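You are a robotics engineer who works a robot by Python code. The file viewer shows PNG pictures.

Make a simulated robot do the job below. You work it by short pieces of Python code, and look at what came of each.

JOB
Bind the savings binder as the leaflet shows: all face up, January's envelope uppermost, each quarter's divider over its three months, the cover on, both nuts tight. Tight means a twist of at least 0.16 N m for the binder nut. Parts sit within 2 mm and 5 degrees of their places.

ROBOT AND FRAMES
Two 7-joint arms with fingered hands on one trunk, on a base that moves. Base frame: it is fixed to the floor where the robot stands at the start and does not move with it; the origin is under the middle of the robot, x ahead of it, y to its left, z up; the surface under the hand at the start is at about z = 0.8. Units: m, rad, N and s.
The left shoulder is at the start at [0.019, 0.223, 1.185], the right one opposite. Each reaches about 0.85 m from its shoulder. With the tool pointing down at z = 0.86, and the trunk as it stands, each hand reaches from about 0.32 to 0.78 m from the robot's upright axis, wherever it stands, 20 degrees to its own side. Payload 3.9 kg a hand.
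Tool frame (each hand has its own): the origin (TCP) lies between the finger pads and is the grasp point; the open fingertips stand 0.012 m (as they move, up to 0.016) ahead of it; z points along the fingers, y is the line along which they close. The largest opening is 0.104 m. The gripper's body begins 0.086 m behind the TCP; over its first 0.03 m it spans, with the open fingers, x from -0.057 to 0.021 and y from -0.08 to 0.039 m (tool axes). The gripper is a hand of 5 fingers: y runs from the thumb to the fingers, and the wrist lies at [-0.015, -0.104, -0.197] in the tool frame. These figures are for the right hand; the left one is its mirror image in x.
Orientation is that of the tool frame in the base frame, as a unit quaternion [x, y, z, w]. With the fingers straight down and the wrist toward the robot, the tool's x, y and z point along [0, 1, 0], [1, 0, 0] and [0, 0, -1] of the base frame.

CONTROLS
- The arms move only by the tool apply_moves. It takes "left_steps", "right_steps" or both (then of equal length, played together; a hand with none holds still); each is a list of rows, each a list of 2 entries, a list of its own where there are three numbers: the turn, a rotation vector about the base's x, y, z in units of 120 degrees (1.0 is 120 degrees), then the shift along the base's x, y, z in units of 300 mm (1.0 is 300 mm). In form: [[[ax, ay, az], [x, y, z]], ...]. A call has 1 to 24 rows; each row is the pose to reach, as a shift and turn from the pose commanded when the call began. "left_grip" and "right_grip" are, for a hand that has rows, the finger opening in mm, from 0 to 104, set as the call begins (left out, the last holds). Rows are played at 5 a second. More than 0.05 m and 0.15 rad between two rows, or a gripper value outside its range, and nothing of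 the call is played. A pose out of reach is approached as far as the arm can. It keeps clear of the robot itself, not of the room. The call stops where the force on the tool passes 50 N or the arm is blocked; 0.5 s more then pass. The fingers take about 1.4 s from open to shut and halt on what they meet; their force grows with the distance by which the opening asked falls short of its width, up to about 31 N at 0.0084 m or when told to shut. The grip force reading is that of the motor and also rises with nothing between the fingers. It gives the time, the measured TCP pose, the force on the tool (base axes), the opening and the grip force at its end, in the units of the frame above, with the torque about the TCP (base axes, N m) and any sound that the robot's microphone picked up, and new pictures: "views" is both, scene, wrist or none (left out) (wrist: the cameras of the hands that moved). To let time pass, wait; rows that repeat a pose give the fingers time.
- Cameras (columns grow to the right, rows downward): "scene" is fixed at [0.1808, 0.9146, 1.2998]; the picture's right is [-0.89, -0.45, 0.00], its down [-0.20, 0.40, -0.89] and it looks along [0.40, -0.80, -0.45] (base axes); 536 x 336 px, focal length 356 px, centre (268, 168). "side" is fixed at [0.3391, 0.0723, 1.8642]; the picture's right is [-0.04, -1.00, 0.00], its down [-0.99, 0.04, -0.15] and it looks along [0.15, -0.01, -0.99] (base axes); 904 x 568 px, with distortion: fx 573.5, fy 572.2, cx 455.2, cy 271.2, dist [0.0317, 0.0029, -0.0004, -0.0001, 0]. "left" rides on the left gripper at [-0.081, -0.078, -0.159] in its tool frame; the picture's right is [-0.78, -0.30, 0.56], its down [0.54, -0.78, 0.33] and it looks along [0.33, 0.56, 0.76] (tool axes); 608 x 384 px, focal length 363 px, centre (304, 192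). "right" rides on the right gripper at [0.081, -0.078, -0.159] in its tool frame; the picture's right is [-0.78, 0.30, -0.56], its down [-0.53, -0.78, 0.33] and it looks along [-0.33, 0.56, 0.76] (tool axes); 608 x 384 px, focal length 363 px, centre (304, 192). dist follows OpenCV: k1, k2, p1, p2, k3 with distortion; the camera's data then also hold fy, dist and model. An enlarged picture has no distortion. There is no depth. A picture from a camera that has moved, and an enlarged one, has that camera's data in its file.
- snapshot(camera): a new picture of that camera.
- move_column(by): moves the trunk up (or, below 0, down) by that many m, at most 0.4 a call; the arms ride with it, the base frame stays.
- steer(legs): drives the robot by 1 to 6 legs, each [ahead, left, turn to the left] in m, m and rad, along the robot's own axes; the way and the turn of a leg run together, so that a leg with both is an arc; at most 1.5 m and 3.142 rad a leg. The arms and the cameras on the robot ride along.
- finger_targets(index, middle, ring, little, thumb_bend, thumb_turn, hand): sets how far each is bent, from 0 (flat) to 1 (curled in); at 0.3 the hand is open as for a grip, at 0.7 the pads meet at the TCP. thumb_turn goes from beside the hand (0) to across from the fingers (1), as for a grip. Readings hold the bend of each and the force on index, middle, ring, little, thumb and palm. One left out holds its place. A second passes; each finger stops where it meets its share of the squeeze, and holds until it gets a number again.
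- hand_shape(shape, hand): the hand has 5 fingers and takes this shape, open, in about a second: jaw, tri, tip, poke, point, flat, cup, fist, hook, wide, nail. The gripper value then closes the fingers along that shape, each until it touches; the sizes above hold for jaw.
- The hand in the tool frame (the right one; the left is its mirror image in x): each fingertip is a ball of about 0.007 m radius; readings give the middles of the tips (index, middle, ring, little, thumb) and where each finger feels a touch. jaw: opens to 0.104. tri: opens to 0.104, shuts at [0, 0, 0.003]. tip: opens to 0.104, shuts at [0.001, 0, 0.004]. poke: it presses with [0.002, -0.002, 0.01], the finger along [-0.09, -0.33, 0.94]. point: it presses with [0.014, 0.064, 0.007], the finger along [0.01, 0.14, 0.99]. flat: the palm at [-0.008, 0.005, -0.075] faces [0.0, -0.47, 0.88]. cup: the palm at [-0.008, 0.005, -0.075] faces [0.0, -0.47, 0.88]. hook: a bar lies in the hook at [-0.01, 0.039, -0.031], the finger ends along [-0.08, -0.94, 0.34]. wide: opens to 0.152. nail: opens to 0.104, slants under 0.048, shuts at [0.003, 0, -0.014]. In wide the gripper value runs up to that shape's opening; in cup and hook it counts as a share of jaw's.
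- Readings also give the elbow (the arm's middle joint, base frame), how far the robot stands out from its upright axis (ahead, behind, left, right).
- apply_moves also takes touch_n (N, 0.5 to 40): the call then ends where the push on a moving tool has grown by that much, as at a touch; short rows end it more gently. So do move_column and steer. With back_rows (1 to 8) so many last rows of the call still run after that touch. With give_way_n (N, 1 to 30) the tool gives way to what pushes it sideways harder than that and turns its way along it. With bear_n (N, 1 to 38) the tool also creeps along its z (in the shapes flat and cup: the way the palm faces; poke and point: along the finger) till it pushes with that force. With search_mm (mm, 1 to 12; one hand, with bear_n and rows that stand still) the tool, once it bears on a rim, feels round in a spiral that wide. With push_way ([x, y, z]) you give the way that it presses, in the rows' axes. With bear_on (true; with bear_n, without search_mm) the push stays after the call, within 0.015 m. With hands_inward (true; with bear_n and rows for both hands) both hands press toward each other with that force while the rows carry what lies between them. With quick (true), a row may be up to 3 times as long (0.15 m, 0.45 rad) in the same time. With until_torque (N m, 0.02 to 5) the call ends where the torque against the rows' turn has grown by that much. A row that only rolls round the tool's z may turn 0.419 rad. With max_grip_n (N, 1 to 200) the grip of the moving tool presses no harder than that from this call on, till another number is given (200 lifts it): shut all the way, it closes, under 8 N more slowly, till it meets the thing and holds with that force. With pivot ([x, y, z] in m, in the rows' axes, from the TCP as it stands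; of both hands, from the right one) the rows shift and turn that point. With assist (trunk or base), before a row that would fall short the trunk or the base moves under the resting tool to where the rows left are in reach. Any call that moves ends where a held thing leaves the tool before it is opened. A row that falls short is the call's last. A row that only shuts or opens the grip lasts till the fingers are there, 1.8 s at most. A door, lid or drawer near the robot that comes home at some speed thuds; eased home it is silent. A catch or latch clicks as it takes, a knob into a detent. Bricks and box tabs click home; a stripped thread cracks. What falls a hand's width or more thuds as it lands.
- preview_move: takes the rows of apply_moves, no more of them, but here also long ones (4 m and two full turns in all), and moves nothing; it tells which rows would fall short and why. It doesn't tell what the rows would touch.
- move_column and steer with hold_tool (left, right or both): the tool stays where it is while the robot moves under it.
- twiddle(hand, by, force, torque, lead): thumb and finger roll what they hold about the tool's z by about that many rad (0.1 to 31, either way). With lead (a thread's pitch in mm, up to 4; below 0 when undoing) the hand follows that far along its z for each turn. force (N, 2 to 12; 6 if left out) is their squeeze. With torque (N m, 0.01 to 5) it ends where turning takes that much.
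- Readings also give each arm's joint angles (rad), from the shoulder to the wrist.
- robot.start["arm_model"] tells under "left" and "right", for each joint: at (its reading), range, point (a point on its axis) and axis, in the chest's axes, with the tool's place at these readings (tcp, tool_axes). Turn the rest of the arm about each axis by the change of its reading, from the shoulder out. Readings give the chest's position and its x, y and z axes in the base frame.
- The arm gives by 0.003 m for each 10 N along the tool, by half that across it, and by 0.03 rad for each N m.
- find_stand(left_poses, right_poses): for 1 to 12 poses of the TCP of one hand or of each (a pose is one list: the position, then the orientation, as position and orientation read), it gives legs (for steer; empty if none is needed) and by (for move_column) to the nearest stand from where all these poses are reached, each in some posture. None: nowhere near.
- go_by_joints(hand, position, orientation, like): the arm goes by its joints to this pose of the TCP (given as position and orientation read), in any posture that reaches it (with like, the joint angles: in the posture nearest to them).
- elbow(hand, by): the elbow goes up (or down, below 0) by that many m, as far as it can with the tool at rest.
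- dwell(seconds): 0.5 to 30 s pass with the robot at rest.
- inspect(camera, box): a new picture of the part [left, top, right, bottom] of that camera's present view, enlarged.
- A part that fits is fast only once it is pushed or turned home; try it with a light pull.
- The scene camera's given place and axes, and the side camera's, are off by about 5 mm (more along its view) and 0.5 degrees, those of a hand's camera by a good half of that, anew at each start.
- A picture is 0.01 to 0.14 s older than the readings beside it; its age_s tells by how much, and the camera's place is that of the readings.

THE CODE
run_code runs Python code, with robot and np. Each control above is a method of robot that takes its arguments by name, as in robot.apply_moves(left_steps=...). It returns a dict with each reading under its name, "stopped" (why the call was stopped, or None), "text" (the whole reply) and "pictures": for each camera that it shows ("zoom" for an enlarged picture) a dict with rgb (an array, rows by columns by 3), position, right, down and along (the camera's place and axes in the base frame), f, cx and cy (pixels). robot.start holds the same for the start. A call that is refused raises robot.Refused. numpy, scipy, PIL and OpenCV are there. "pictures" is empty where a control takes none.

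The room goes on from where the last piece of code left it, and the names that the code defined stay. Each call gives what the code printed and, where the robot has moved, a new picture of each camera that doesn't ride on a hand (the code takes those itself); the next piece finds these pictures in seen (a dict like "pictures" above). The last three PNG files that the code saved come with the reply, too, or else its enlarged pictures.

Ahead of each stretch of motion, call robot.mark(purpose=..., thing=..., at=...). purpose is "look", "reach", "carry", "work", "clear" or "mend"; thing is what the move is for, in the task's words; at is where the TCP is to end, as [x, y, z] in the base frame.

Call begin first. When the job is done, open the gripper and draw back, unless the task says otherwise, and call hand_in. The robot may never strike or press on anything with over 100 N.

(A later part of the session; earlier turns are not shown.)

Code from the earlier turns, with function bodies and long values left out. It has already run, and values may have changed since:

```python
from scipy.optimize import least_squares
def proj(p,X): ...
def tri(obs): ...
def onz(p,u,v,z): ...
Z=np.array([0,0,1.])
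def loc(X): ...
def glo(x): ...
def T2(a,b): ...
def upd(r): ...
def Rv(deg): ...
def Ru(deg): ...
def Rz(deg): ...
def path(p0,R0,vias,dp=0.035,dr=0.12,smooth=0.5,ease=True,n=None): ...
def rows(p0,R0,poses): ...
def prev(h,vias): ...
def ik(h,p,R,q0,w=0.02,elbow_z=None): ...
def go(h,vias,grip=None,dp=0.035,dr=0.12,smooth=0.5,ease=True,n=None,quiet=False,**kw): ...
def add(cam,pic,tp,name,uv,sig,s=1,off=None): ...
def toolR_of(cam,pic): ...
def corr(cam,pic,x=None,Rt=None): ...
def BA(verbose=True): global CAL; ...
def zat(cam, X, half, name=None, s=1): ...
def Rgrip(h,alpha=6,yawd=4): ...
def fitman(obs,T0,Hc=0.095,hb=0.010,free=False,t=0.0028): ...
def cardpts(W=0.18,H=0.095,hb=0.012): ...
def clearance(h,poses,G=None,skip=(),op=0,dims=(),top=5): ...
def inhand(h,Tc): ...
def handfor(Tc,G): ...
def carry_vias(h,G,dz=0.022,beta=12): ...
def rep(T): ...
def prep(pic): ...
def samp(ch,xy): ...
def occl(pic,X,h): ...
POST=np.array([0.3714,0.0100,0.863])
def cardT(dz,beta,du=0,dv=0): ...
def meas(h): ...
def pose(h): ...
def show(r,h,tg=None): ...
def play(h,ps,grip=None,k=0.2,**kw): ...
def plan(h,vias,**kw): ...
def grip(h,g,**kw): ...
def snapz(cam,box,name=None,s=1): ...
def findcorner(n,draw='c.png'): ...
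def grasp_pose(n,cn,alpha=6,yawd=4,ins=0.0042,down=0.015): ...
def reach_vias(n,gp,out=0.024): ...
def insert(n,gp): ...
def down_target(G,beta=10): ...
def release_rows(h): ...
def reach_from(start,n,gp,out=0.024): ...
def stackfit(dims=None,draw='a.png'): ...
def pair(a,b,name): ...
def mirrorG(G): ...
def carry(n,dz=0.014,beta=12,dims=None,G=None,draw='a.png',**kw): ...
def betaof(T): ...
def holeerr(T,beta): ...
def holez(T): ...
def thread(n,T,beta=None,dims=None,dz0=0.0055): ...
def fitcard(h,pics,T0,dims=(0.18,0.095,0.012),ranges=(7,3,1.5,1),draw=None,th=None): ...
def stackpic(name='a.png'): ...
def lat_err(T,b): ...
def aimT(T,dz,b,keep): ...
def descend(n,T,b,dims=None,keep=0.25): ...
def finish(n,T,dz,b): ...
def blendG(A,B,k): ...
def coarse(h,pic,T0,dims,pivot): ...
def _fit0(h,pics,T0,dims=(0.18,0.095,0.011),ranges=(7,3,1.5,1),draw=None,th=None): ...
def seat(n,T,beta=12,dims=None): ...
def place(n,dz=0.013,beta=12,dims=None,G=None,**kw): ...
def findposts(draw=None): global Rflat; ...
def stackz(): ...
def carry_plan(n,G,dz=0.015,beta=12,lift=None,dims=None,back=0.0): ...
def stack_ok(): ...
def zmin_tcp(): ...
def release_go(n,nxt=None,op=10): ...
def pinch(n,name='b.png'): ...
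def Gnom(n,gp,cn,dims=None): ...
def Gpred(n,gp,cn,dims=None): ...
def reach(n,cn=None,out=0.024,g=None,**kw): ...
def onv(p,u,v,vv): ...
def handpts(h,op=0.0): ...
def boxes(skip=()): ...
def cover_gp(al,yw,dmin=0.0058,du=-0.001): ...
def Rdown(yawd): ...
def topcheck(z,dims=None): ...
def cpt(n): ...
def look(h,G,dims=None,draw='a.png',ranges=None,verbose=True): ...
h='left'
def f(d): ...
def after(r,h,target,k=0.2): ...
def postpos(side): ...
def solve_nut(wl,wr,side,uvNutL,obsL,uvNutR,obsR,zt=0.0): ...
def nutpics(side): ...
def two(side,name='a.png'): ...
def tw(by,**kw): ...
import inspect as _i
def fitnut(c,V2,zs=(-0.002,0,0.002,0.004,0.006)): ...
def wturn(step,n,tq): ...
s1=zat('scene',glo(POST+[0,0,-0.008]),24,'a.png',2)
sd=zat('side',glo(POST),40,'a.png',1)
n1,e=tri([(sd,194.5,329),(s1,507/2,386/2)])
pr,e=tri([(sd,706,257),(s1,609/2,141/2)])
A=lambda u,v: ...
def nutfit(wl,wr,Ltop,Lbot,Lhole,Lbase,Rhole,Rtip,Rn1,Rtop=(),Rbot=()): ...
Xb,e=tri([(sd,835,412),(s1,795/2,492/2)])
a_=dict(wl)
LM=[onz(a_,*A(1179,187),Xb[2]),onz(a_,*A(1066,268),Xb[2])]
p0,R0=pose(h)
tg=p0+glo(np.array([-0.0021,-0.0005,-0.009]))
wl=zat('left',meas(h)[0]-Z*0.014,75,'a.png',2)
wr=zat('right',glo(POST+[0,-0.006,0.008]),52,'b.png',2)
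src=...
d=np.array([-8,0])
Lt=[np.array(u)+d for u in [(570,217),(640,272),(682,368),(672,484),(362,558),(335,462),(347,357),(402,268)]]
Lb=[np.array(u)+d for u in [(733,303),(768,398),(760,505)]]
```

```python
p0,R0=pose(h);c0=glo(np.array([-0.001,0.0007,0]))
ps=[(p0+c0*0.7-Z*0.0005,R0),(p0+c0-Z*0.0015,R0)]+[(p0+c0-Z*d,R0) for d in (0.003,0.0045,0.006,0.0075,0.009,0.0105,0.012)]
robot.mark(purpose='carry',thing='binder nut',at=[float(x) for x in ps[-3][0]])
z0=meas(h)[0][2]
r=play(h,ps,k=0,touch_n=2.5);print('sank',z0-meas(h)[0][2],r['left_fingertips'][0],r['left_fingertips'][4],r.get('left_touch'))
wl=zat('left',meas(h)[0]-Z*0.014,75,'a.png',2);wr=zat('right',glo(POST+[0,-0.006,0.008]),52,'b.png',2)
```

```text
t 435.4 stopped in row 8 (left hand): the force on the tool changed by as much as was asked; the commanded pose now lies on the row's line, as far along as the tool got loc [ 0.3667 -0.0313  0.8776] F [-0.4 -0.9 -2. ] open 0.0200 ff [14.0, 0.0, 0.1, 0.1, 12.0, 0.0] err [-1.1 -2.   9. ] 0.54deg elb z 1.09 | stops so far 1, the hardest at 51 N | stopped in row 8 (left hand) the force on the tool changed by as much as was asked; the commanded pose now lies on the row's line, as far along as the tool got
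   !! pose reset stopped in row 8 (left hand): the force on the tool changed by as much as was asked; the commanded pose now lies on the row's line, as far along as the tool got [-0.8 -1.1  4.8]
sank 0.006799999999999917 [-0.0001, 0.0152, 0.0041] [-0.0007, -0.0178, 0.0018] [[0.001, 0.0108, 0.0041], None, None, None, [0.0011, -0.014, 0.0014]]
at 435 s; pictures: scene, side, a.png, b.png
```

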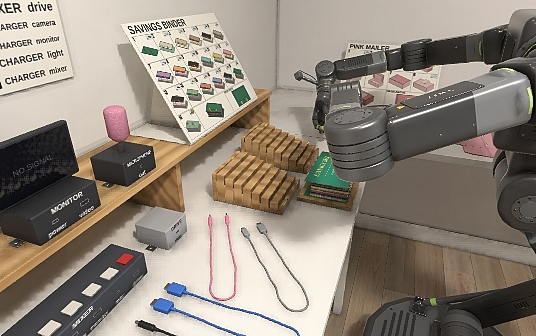

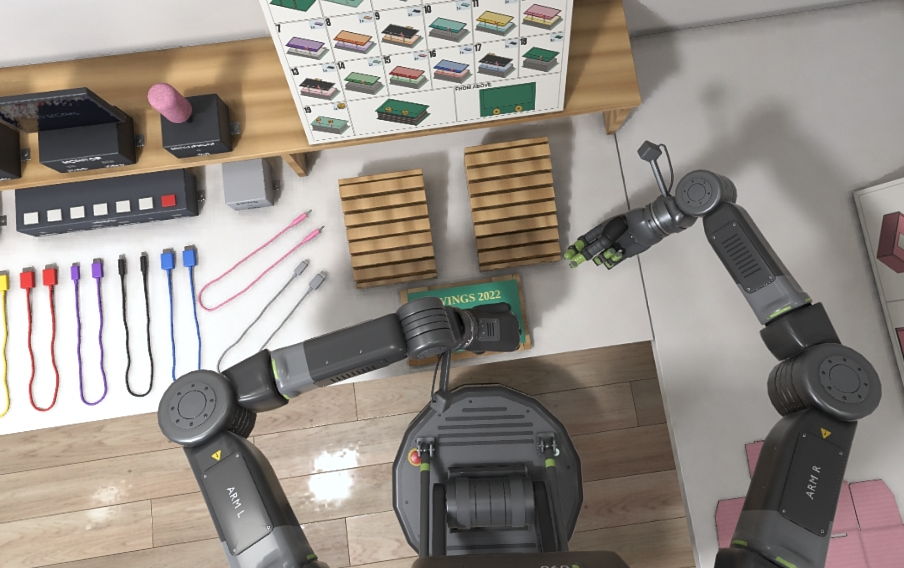

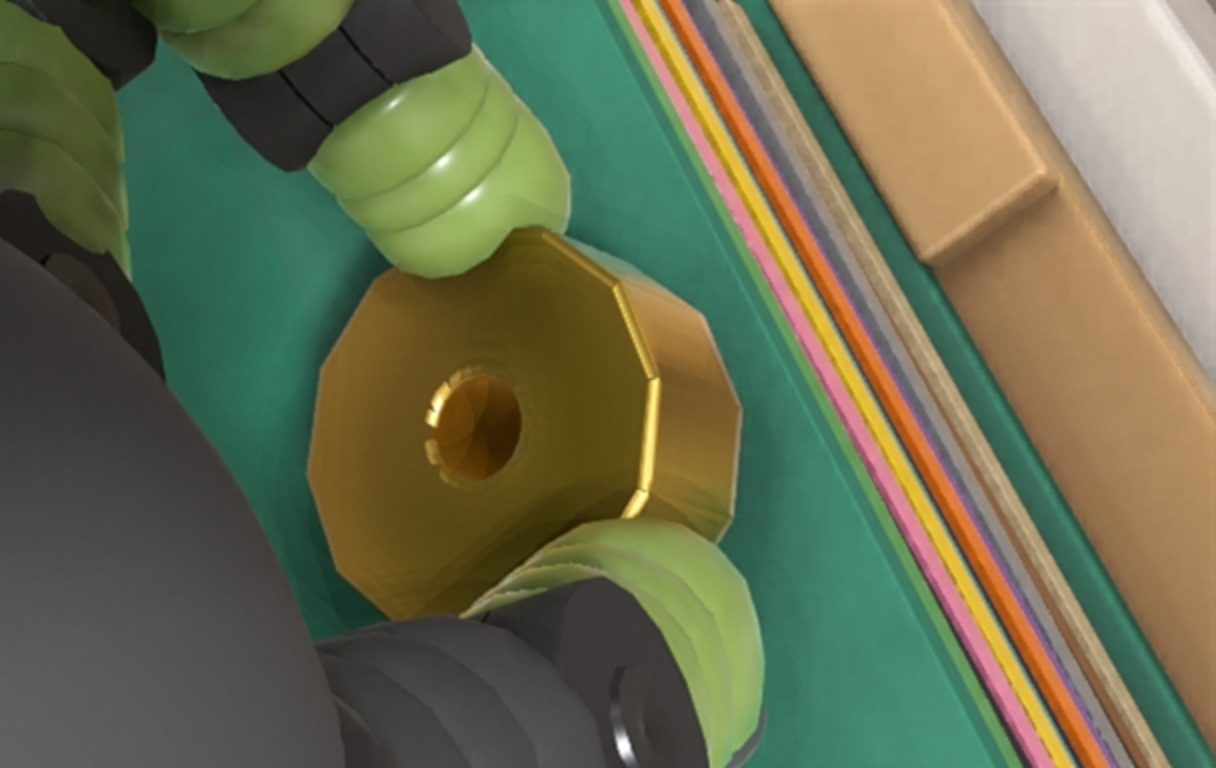

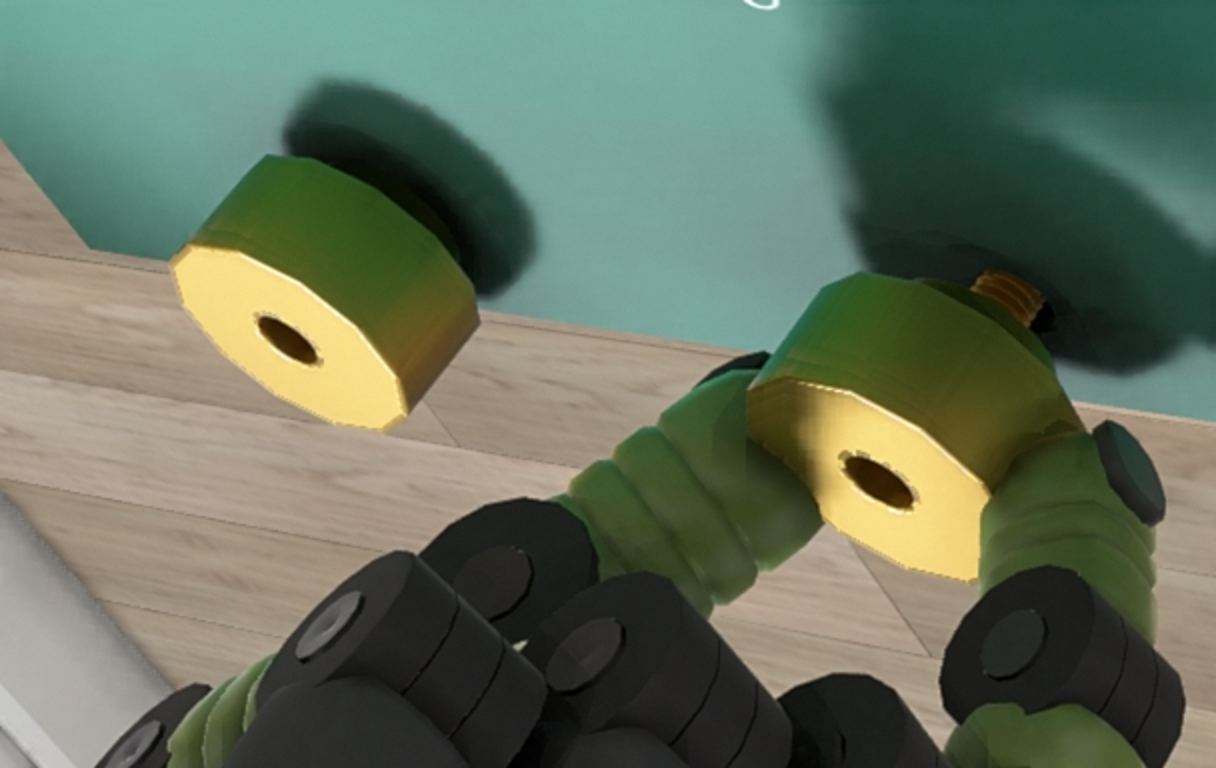

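```python
top,bot,ax=nutfit(wl,wr,[(546,227),(616,286),(658,378),(647,491),(336,569),(307,471),(321,368),(375,279)],[(707,317),(741,410),(734,516)],(477,426),None,(879,481),(941,393),(288,339),Rtop=[(748,388),(785,376)],Rbot=[(828,283),(861,272)],lm=[(1046,171),(924,257)])
```

```text
cost 5.8 top-tip [-0.2  0.4  9.1] bottom-tip [-0.1  0.2 -5.9] axis lean deg (u,v) [-0.3  0.6] cam offs [ 0.7 -3.4 -3.9] [ 1.2 -0.7 -1.8] top in tool [ 2.7 -5.7  1.1] h 11.2
[-0.  0.  1. -1. -0. -0.  0.  0.  1. -0.  0.  0.  0. -0. -0. -0. -1. -0.  0. -0. -0.  1.  0.  0.  0. -0. -1.  0.  1. -1. -0.  0. -0.  0.  0.  0.  0. -1. -1.
  0.  1.  0.  0. -1. -1.  0. -0. -1.  1.]
at 435 s; pictures: a.png, b.png
```

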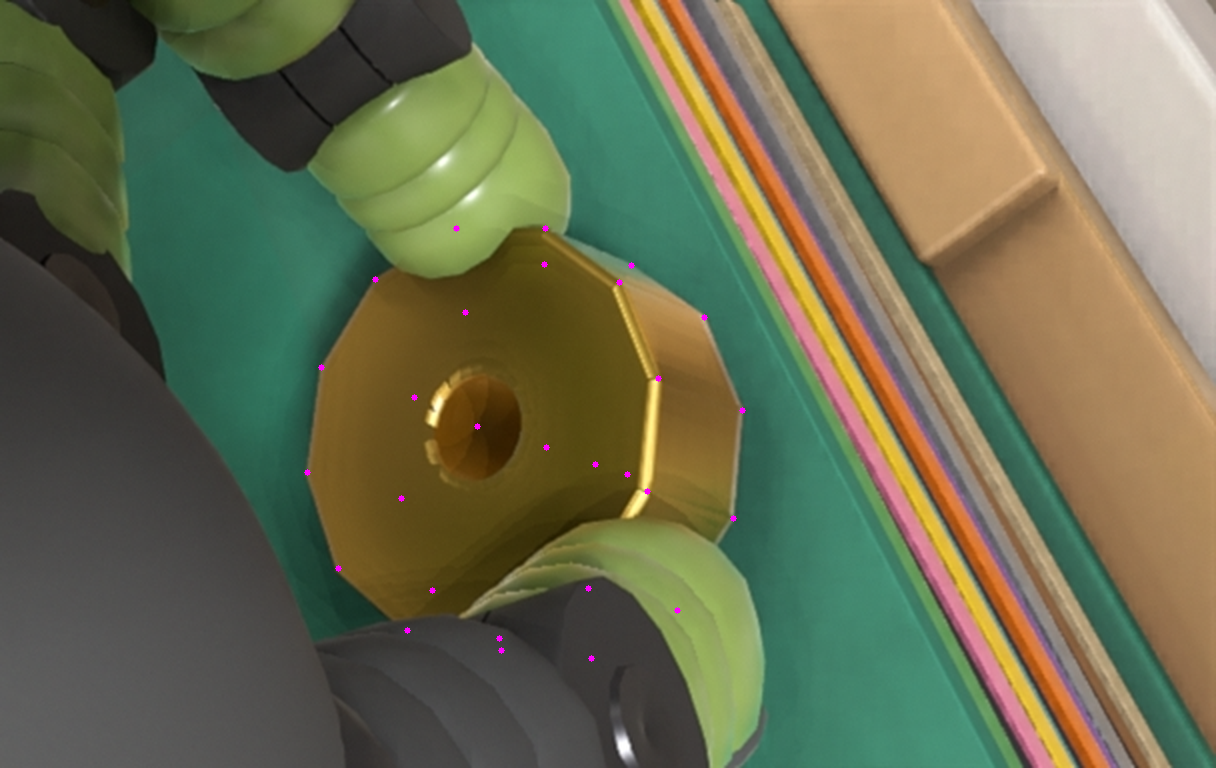

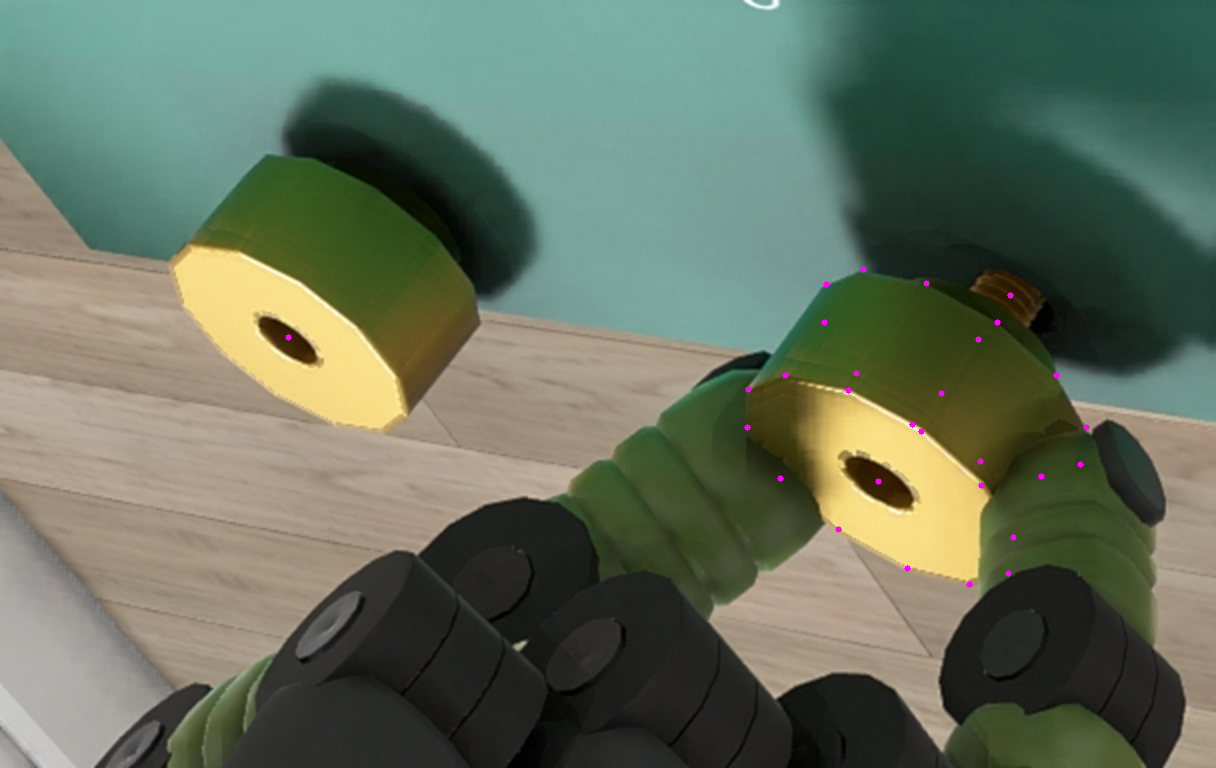

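```python
robot.mark(purpose='work',thing='binder nut',at=[float(x) for x in pose(h)[0]-Z*0.006])
z0=meas(h)[0][2]
r=play(h,[pose(h)]*2,k=0,bear_n=2.5);print('sank',z0-meas(h)[0][2])
r=tw(18,lead=1.3)
print(r['stopped'])
wl=zat('left',meas(h)[0],60,'a.png',2);wr=zat('right',glo(POST+[0,-0.006,0.008]),52,'b.png',2)
```

```text
t 436.1  loc [ 0.3691 -0.0292  0.8768] F [ 0.1 -0.   4.1] open 0.0199 ff [12.7, 0.0, 0.0, 0.0, 13.5, 0.0] err [2.1 1.3 3.4] 0.34deg elb z 1.09 | stops so far 1, the hardest at 51 N
sank 0.0008000000000000229
t 491.5  loc [ 0.3673 -0.0305  0.8711] F [0.  0.1 0.2] open 0.0294 ff [0.1, 0.0, 0.0, 0.0, 0.0, 0.0] elb z 1.08 | stops so far 1, the hardest at 51 N | fingers rolled 17.977 | strokes 28
sank 0.0057 torque [0.0, 0.0, -0.01] [-0.0001, 0.0195, 0.0034] [-0.0021, -0.0235, 0.0018]
None
at 491 s; pictures: scene, side, a.png, b.png
```

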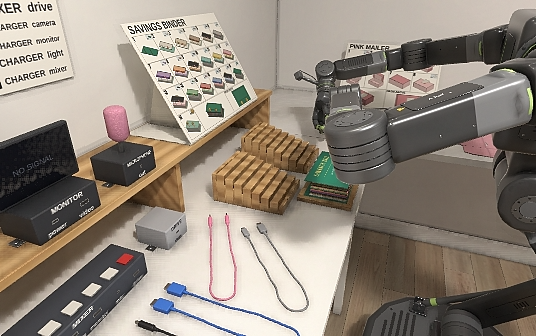

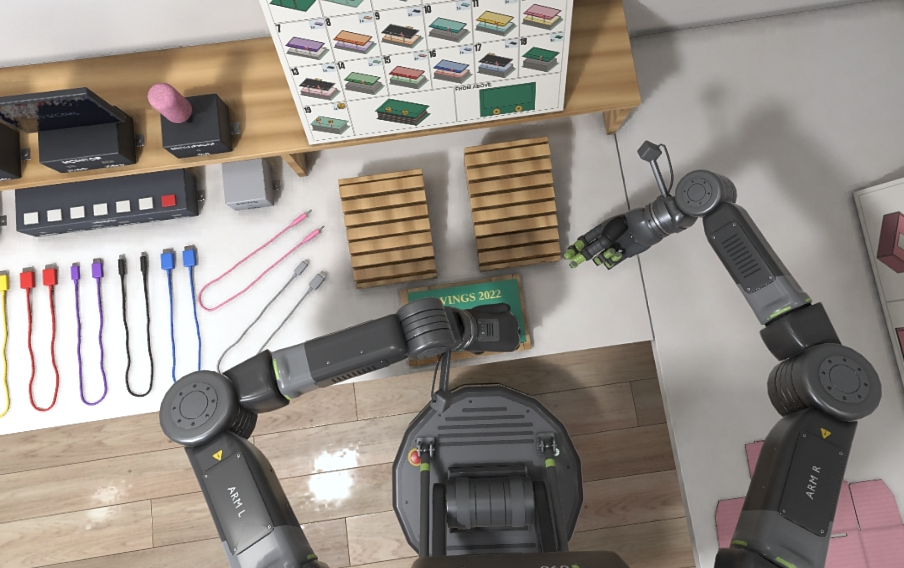

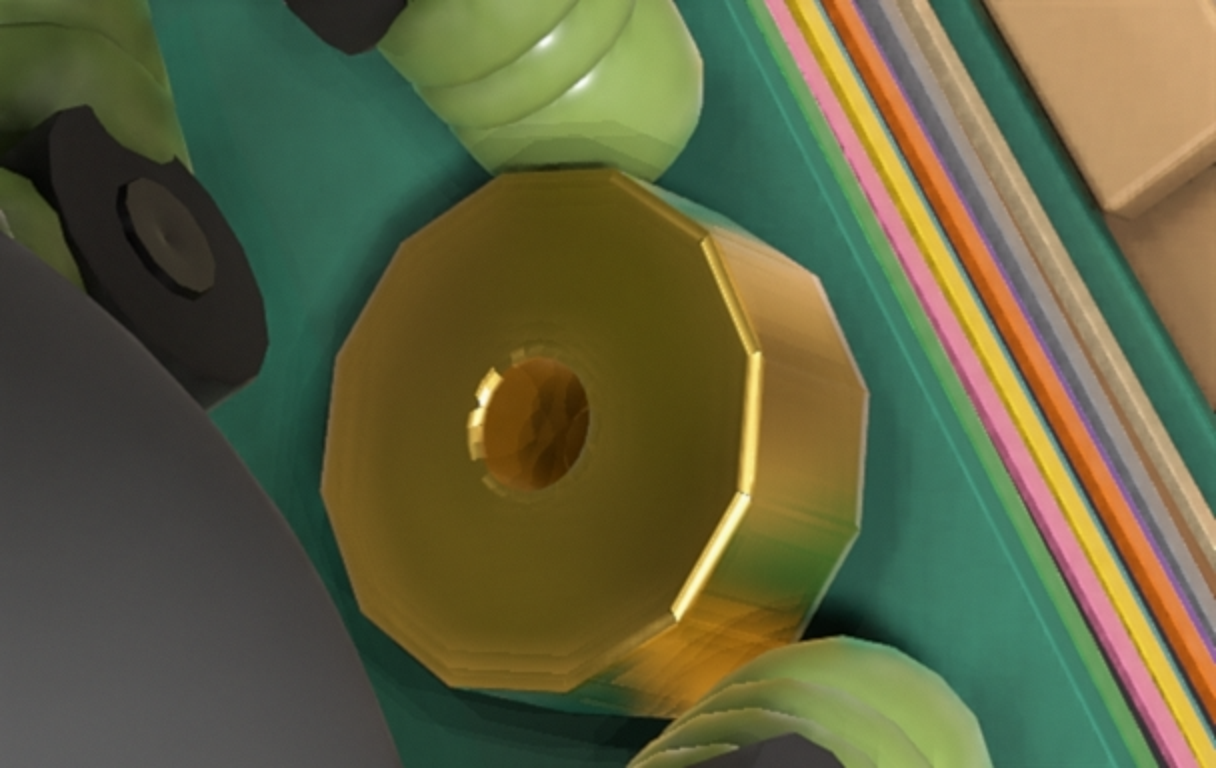

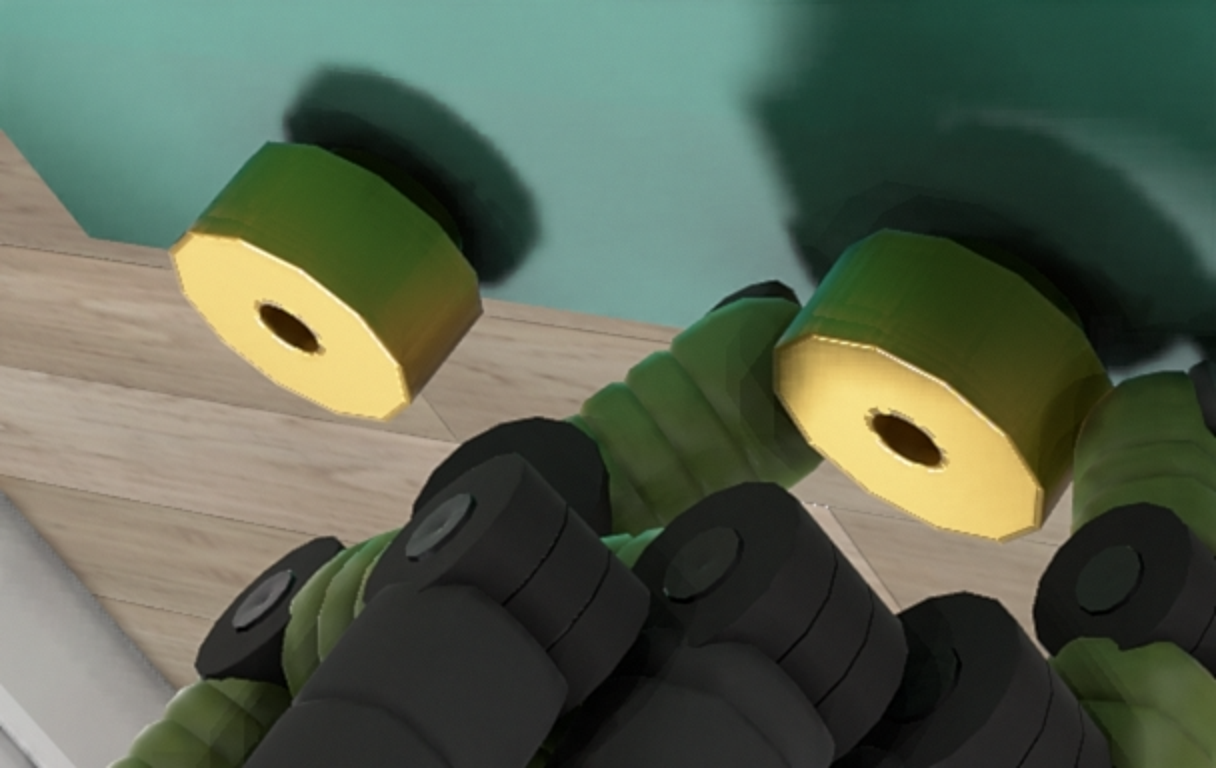

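```python
robot.mark(purpose='work',thing='binder nut',at=[float(x) for x in pose(h)[0]-Z*0.001])
r=tw(17,lead=0.5,torque=0.05)
print(r['stopped']);print(r['text'][-300:])
wl=zat('left',meas(h)[0],60,'a.png',2);wr=zat('right',glo(POST+[0,-0.006,0.008]),52,'b.png',2)
```

```text
t 496.5 the twist at the wrist rose to the torque asked for loc [ 0.3671 -0.0307  0.8712] F [ 0.2 -0.1 -0.3] open 0.0230 ff [0.1, 0.0, 0.0, 0.0, 0.1, 0.1] elb z 1.08 | stops so far 1, the hardest at 51 N | fingers rolled 0.681 | strokes 1
sank -0.0001 torque [0.02, 0.01, 0.03] [-0.0061, 0.0199, 0.0049] [0.007, -0.021, 0.0038]
the twist at the wrist rose to the torque asked for
s out: [0.618, 0.368, 0.462, 0.459]
chest position: [-0.0182, -0.0016, 1.1846]
chest axes: [[0.9994, -0.0005, -0.0346], [0.0005, 1.0, 0.0004], [0.0346, -0.0005, 0.9994]]
stops so far: 1, the hardest at 51 N
fingers rolled: 0.681
strokes: 1
stopped: the twist at the wrist rose to the torque asked for
at 497 s; pictures: scene, side, a.png, b.png
```

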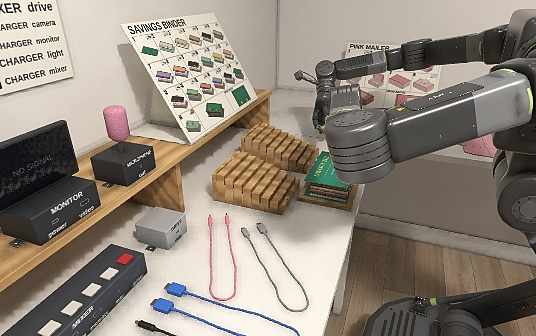

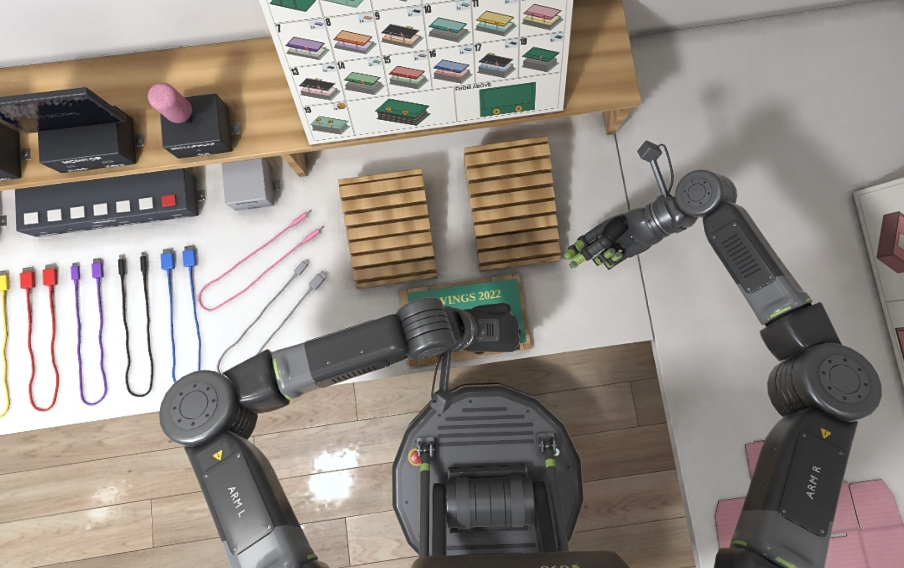

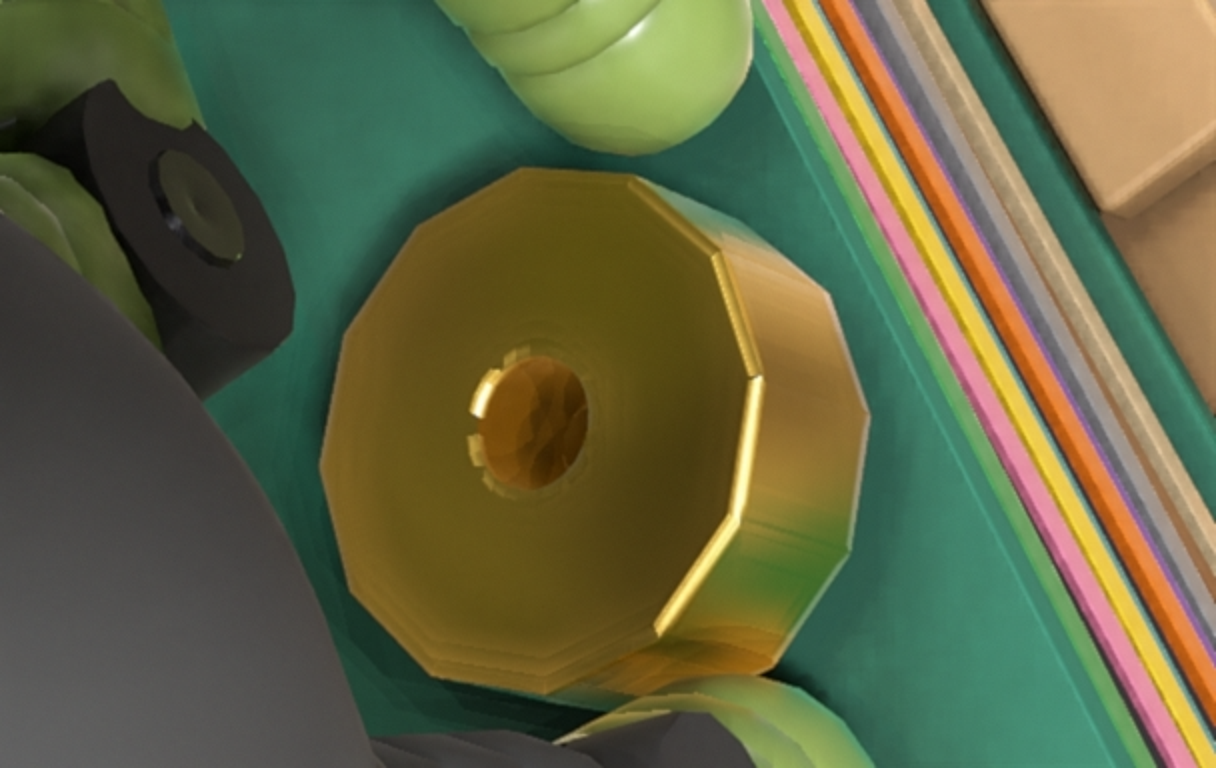

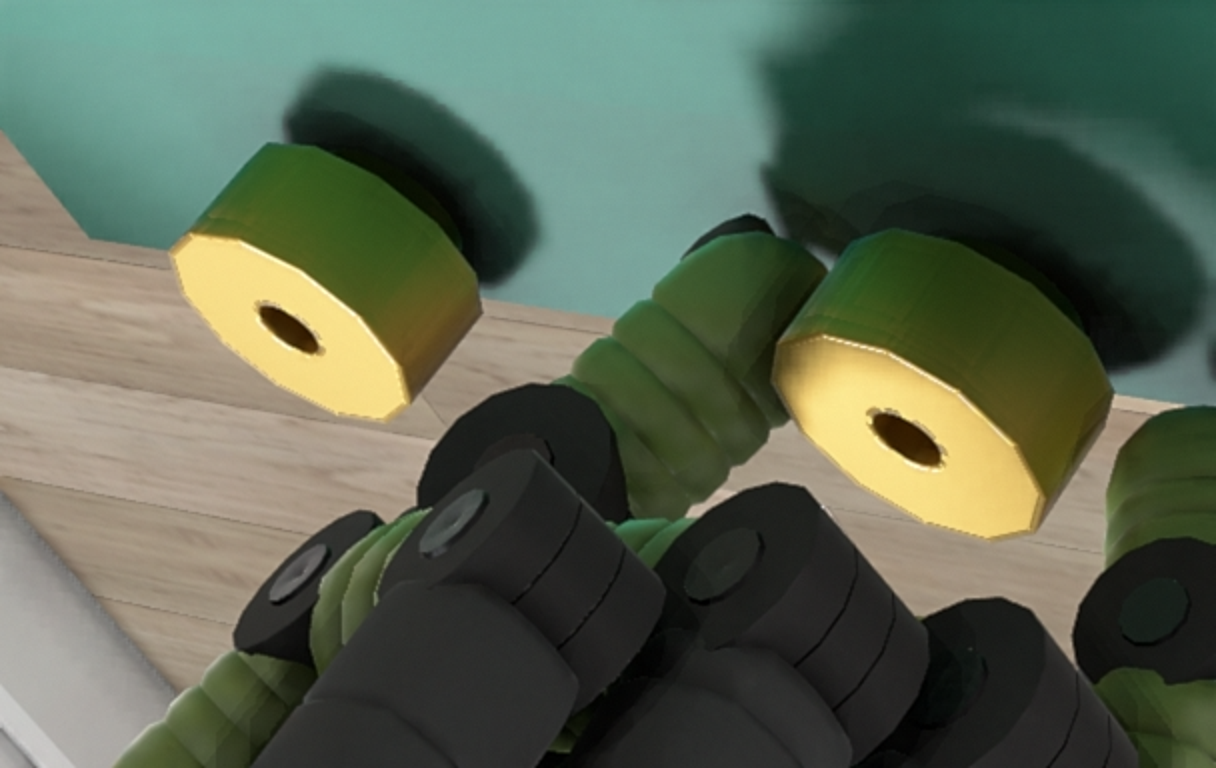

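```python
def gap(wr,u1,u2):
    off=A(*u1)-proj(wr,n1)
    s=least_squares(lambda z:proj(wr,np.r_[pr[:2],n1[2]+z[0]])+off-A(*u2),[0.001],x_scale=1e-3);print('nut 2 top over nut 1 top: %.2f mm'%(s.x[0]*1e3),s.fun.round(1))
gap(wr,(289,326),(906,438))
```

```text
nut 2 top over nut 1 top: 1.53 mm [-0.3 -0.2]
at 497 s; pictures: none, as the robot has not moved
```

```python
robot.mark(purpose='work',thing='binder nut',at=[float(x) for x in pose(h)[0]-Z*0.001])
r=tw(13,lead=0.6)
print(r['stopped']);print(r['text'][-200:])
wl=zat('left',meas(h)[0],60,'a.png',2);wr=zat('right',glo(POST+[0,-0.006,0.008]),52,'b.png',2)
```

```text
t 546.3  loc [ 0.3659 -0.03    0.8683] F [-0.5  0.7  0.4] open 0.0307 ff [0.0, 0.0, 0.0, 0.1, 0.0, 0.2] elb z 1.08 | stops so far 1, the hardest at 51 N | fingers rolled 12.95 | strokes 24
sank 0.0029 torque [0.05, -0.03, 0.01] [-0.0014, 0.0215, 0.0042] [0.0001, -0.0219, 0.0032]
None
t position: [-0.0182, -0.0016, 1.1846]
chest axes: [[0.9994, -0.0004, -0.0347], [0.0004, 1.0, 0.0005], [0.0347, -0.0005, 0.9994]]
stops so far: 1, the hardest at 51 N
fingers rolled: 12.95
strokes: 24
at 546 s; pictures: scene, side, a.png, b.png
```

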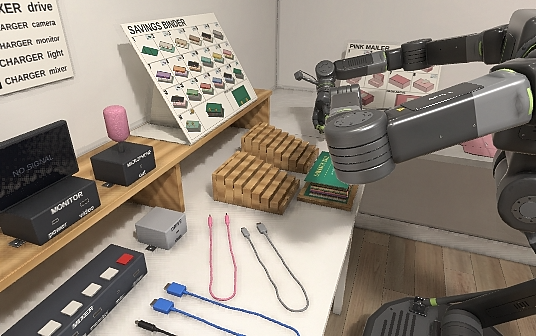

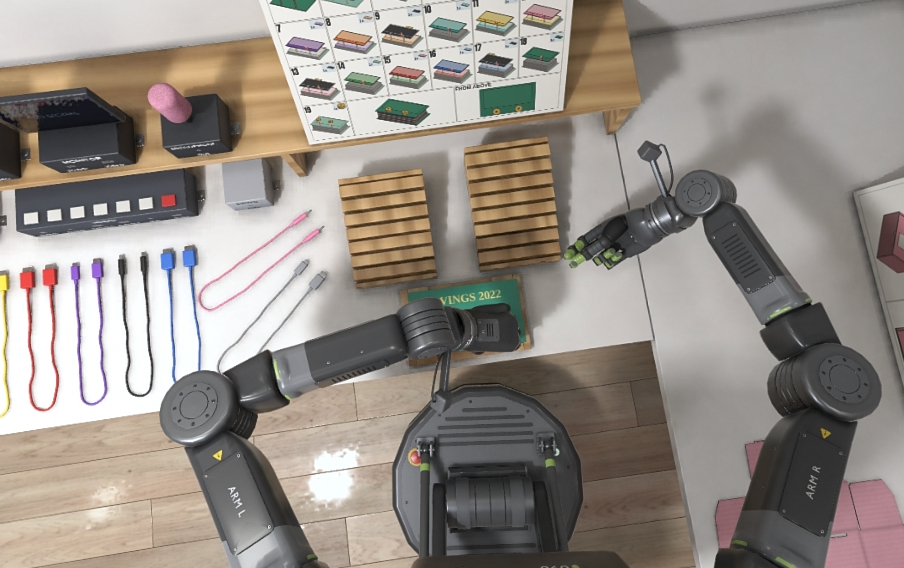

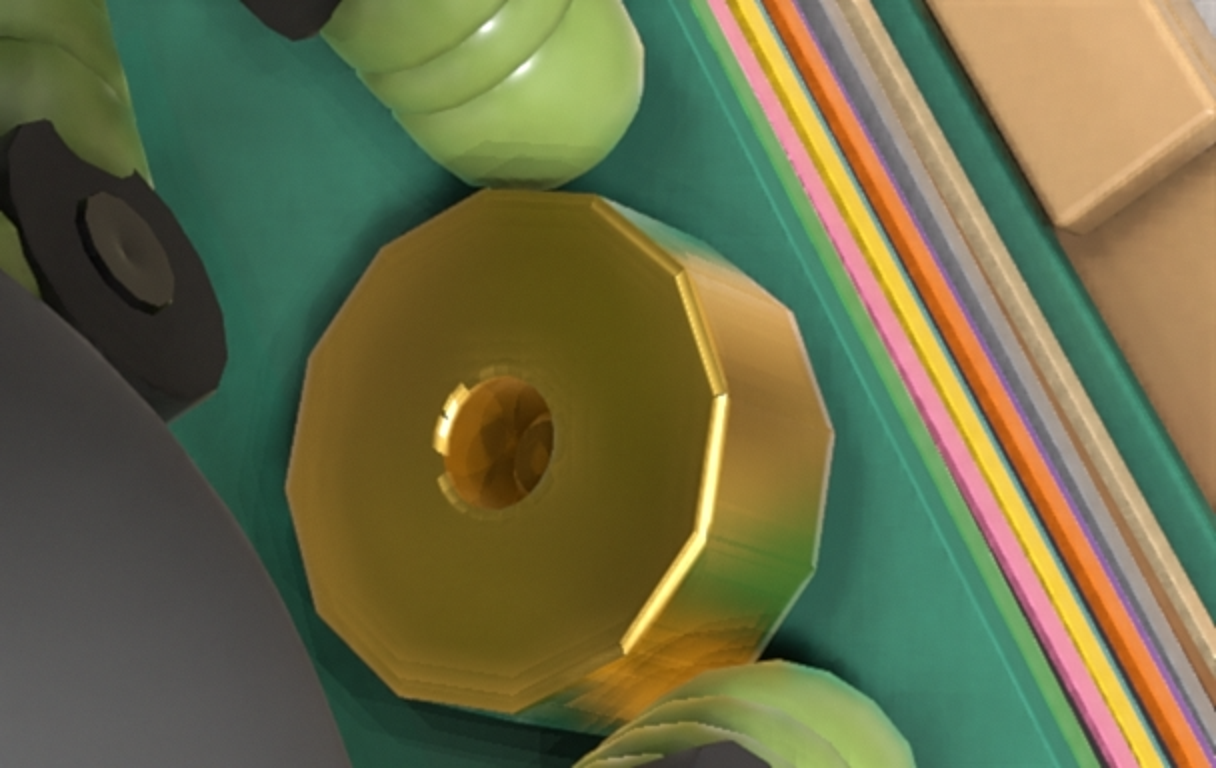

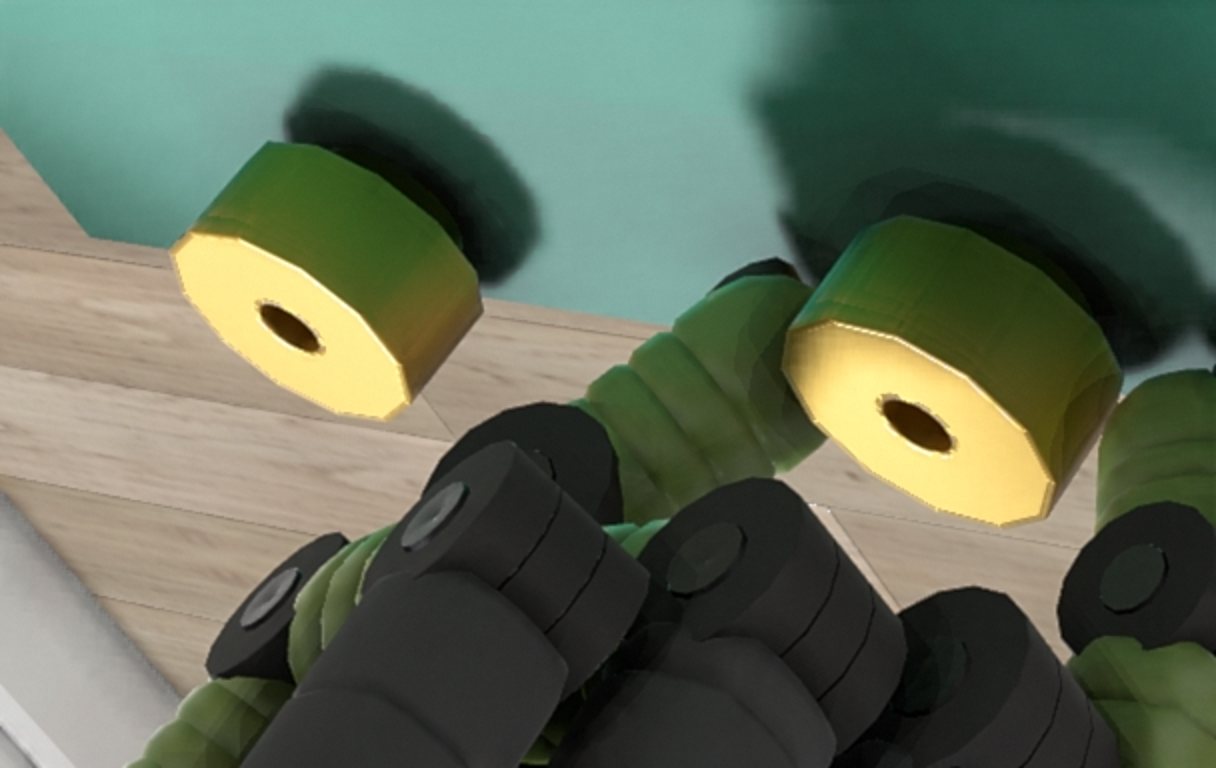

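```python
gap(wr,(289,326),(916,424))
p,R=meas(h);print('cam in tool',(R.inv().apply(wl['position']-p)*1e3).round(1),R.inv().apply(wl['along']).round(4))
s=robot.snapshot(camera='left');print([k for k in s if k not in('pictures','text')][:12]);print(s['text'][:300])
pl=s['pictures']['left'];print('cam in tool',(R.inv().apply(np.array(pl['position'])-p)*1e3).round(1),R.inv().apply(pl['along']).round(4))
V2=np.array([(486,188),(598,196),(684,273),(726,395),(706,540),(627,654),(513,712),(400,696),(317,611),(286,489),(308,358),(380,250)])/2
fitnut(wl,V2,zs=(-0.006,-0.004,-0.002,0))
for i in (0,4): print(proj(wl,p+R.apply(r['left_fingertips'][i]))*2)
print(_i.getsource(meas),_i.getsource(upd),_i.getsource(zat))
```

```text
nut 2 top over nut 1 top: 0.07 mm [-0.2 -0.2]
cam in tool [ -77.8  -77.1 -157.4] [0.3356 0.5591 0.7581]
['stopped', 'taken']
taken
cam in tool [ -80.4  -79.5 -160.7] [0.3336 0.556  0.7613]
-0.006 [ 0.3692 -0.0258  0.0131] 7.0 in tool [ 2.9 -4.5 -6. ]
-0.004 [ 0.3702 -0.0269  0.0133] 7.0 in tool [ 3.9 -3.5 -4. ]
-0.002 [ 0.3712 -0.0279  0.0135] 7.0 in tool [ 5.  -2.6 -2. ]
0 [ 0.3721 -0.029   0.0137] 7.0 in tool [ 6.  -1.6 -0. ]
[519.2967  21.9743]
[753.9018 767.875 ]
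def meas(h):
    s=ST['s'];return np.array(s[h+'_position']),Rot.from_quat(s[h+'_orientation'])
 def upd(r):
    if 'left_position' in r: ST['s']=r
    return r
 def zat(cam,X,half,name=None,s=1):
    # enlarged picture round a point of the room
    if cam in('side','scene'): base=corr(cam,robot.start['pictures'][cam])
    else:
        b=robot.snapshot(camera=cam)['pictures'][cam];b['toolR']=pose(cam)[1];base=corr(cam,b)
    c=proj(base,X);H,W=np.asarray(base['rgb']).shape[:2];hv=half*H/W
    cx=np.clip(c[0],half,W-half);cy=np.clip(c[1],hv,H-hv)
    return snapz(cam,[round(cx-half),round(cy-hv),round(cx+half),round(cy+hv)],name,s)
at 546 s; pictures: none, as the robot has not moved
```

```python
p0,R0=pose(h)
tg=p0+R0.apply([0.0033,-0.0008,0])+Z*0.001
robot.mark(purpose='work',thing='binder nut',at=[float(x) for x in tg])
r=play(h,[((p0+tg)/2,Rdown(-96.5)),(tg,Rdown(-98))],36,k=0)
wl=zat('left',meas(h)[0],60,'a.png',2);p,R=meas(h)
for i in (0,4): print(proj(wl,p+R.apply(r['left_fingertips'][i]))*2)
wr=zat('right',glo(POST+[0,-0.02,0.008]),52,'b.png',2)
```

```text
t 547.0  loc [ 0.3707 -0.0286  0.8706] F [-0.1  0.1 -0.1] open 0.0357 ff [0.0, 0.1, 0.0, 0.0, 0.0, 0.0] err [1.2 0.  5.5] 0.38deg elb z 1.09 | stops so far 1, the hardest at 51 N
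[458.5548  -6.7309]
[755.9909 866.0847]
at 547 s; pictures: scene, side, a.png, b.png
```

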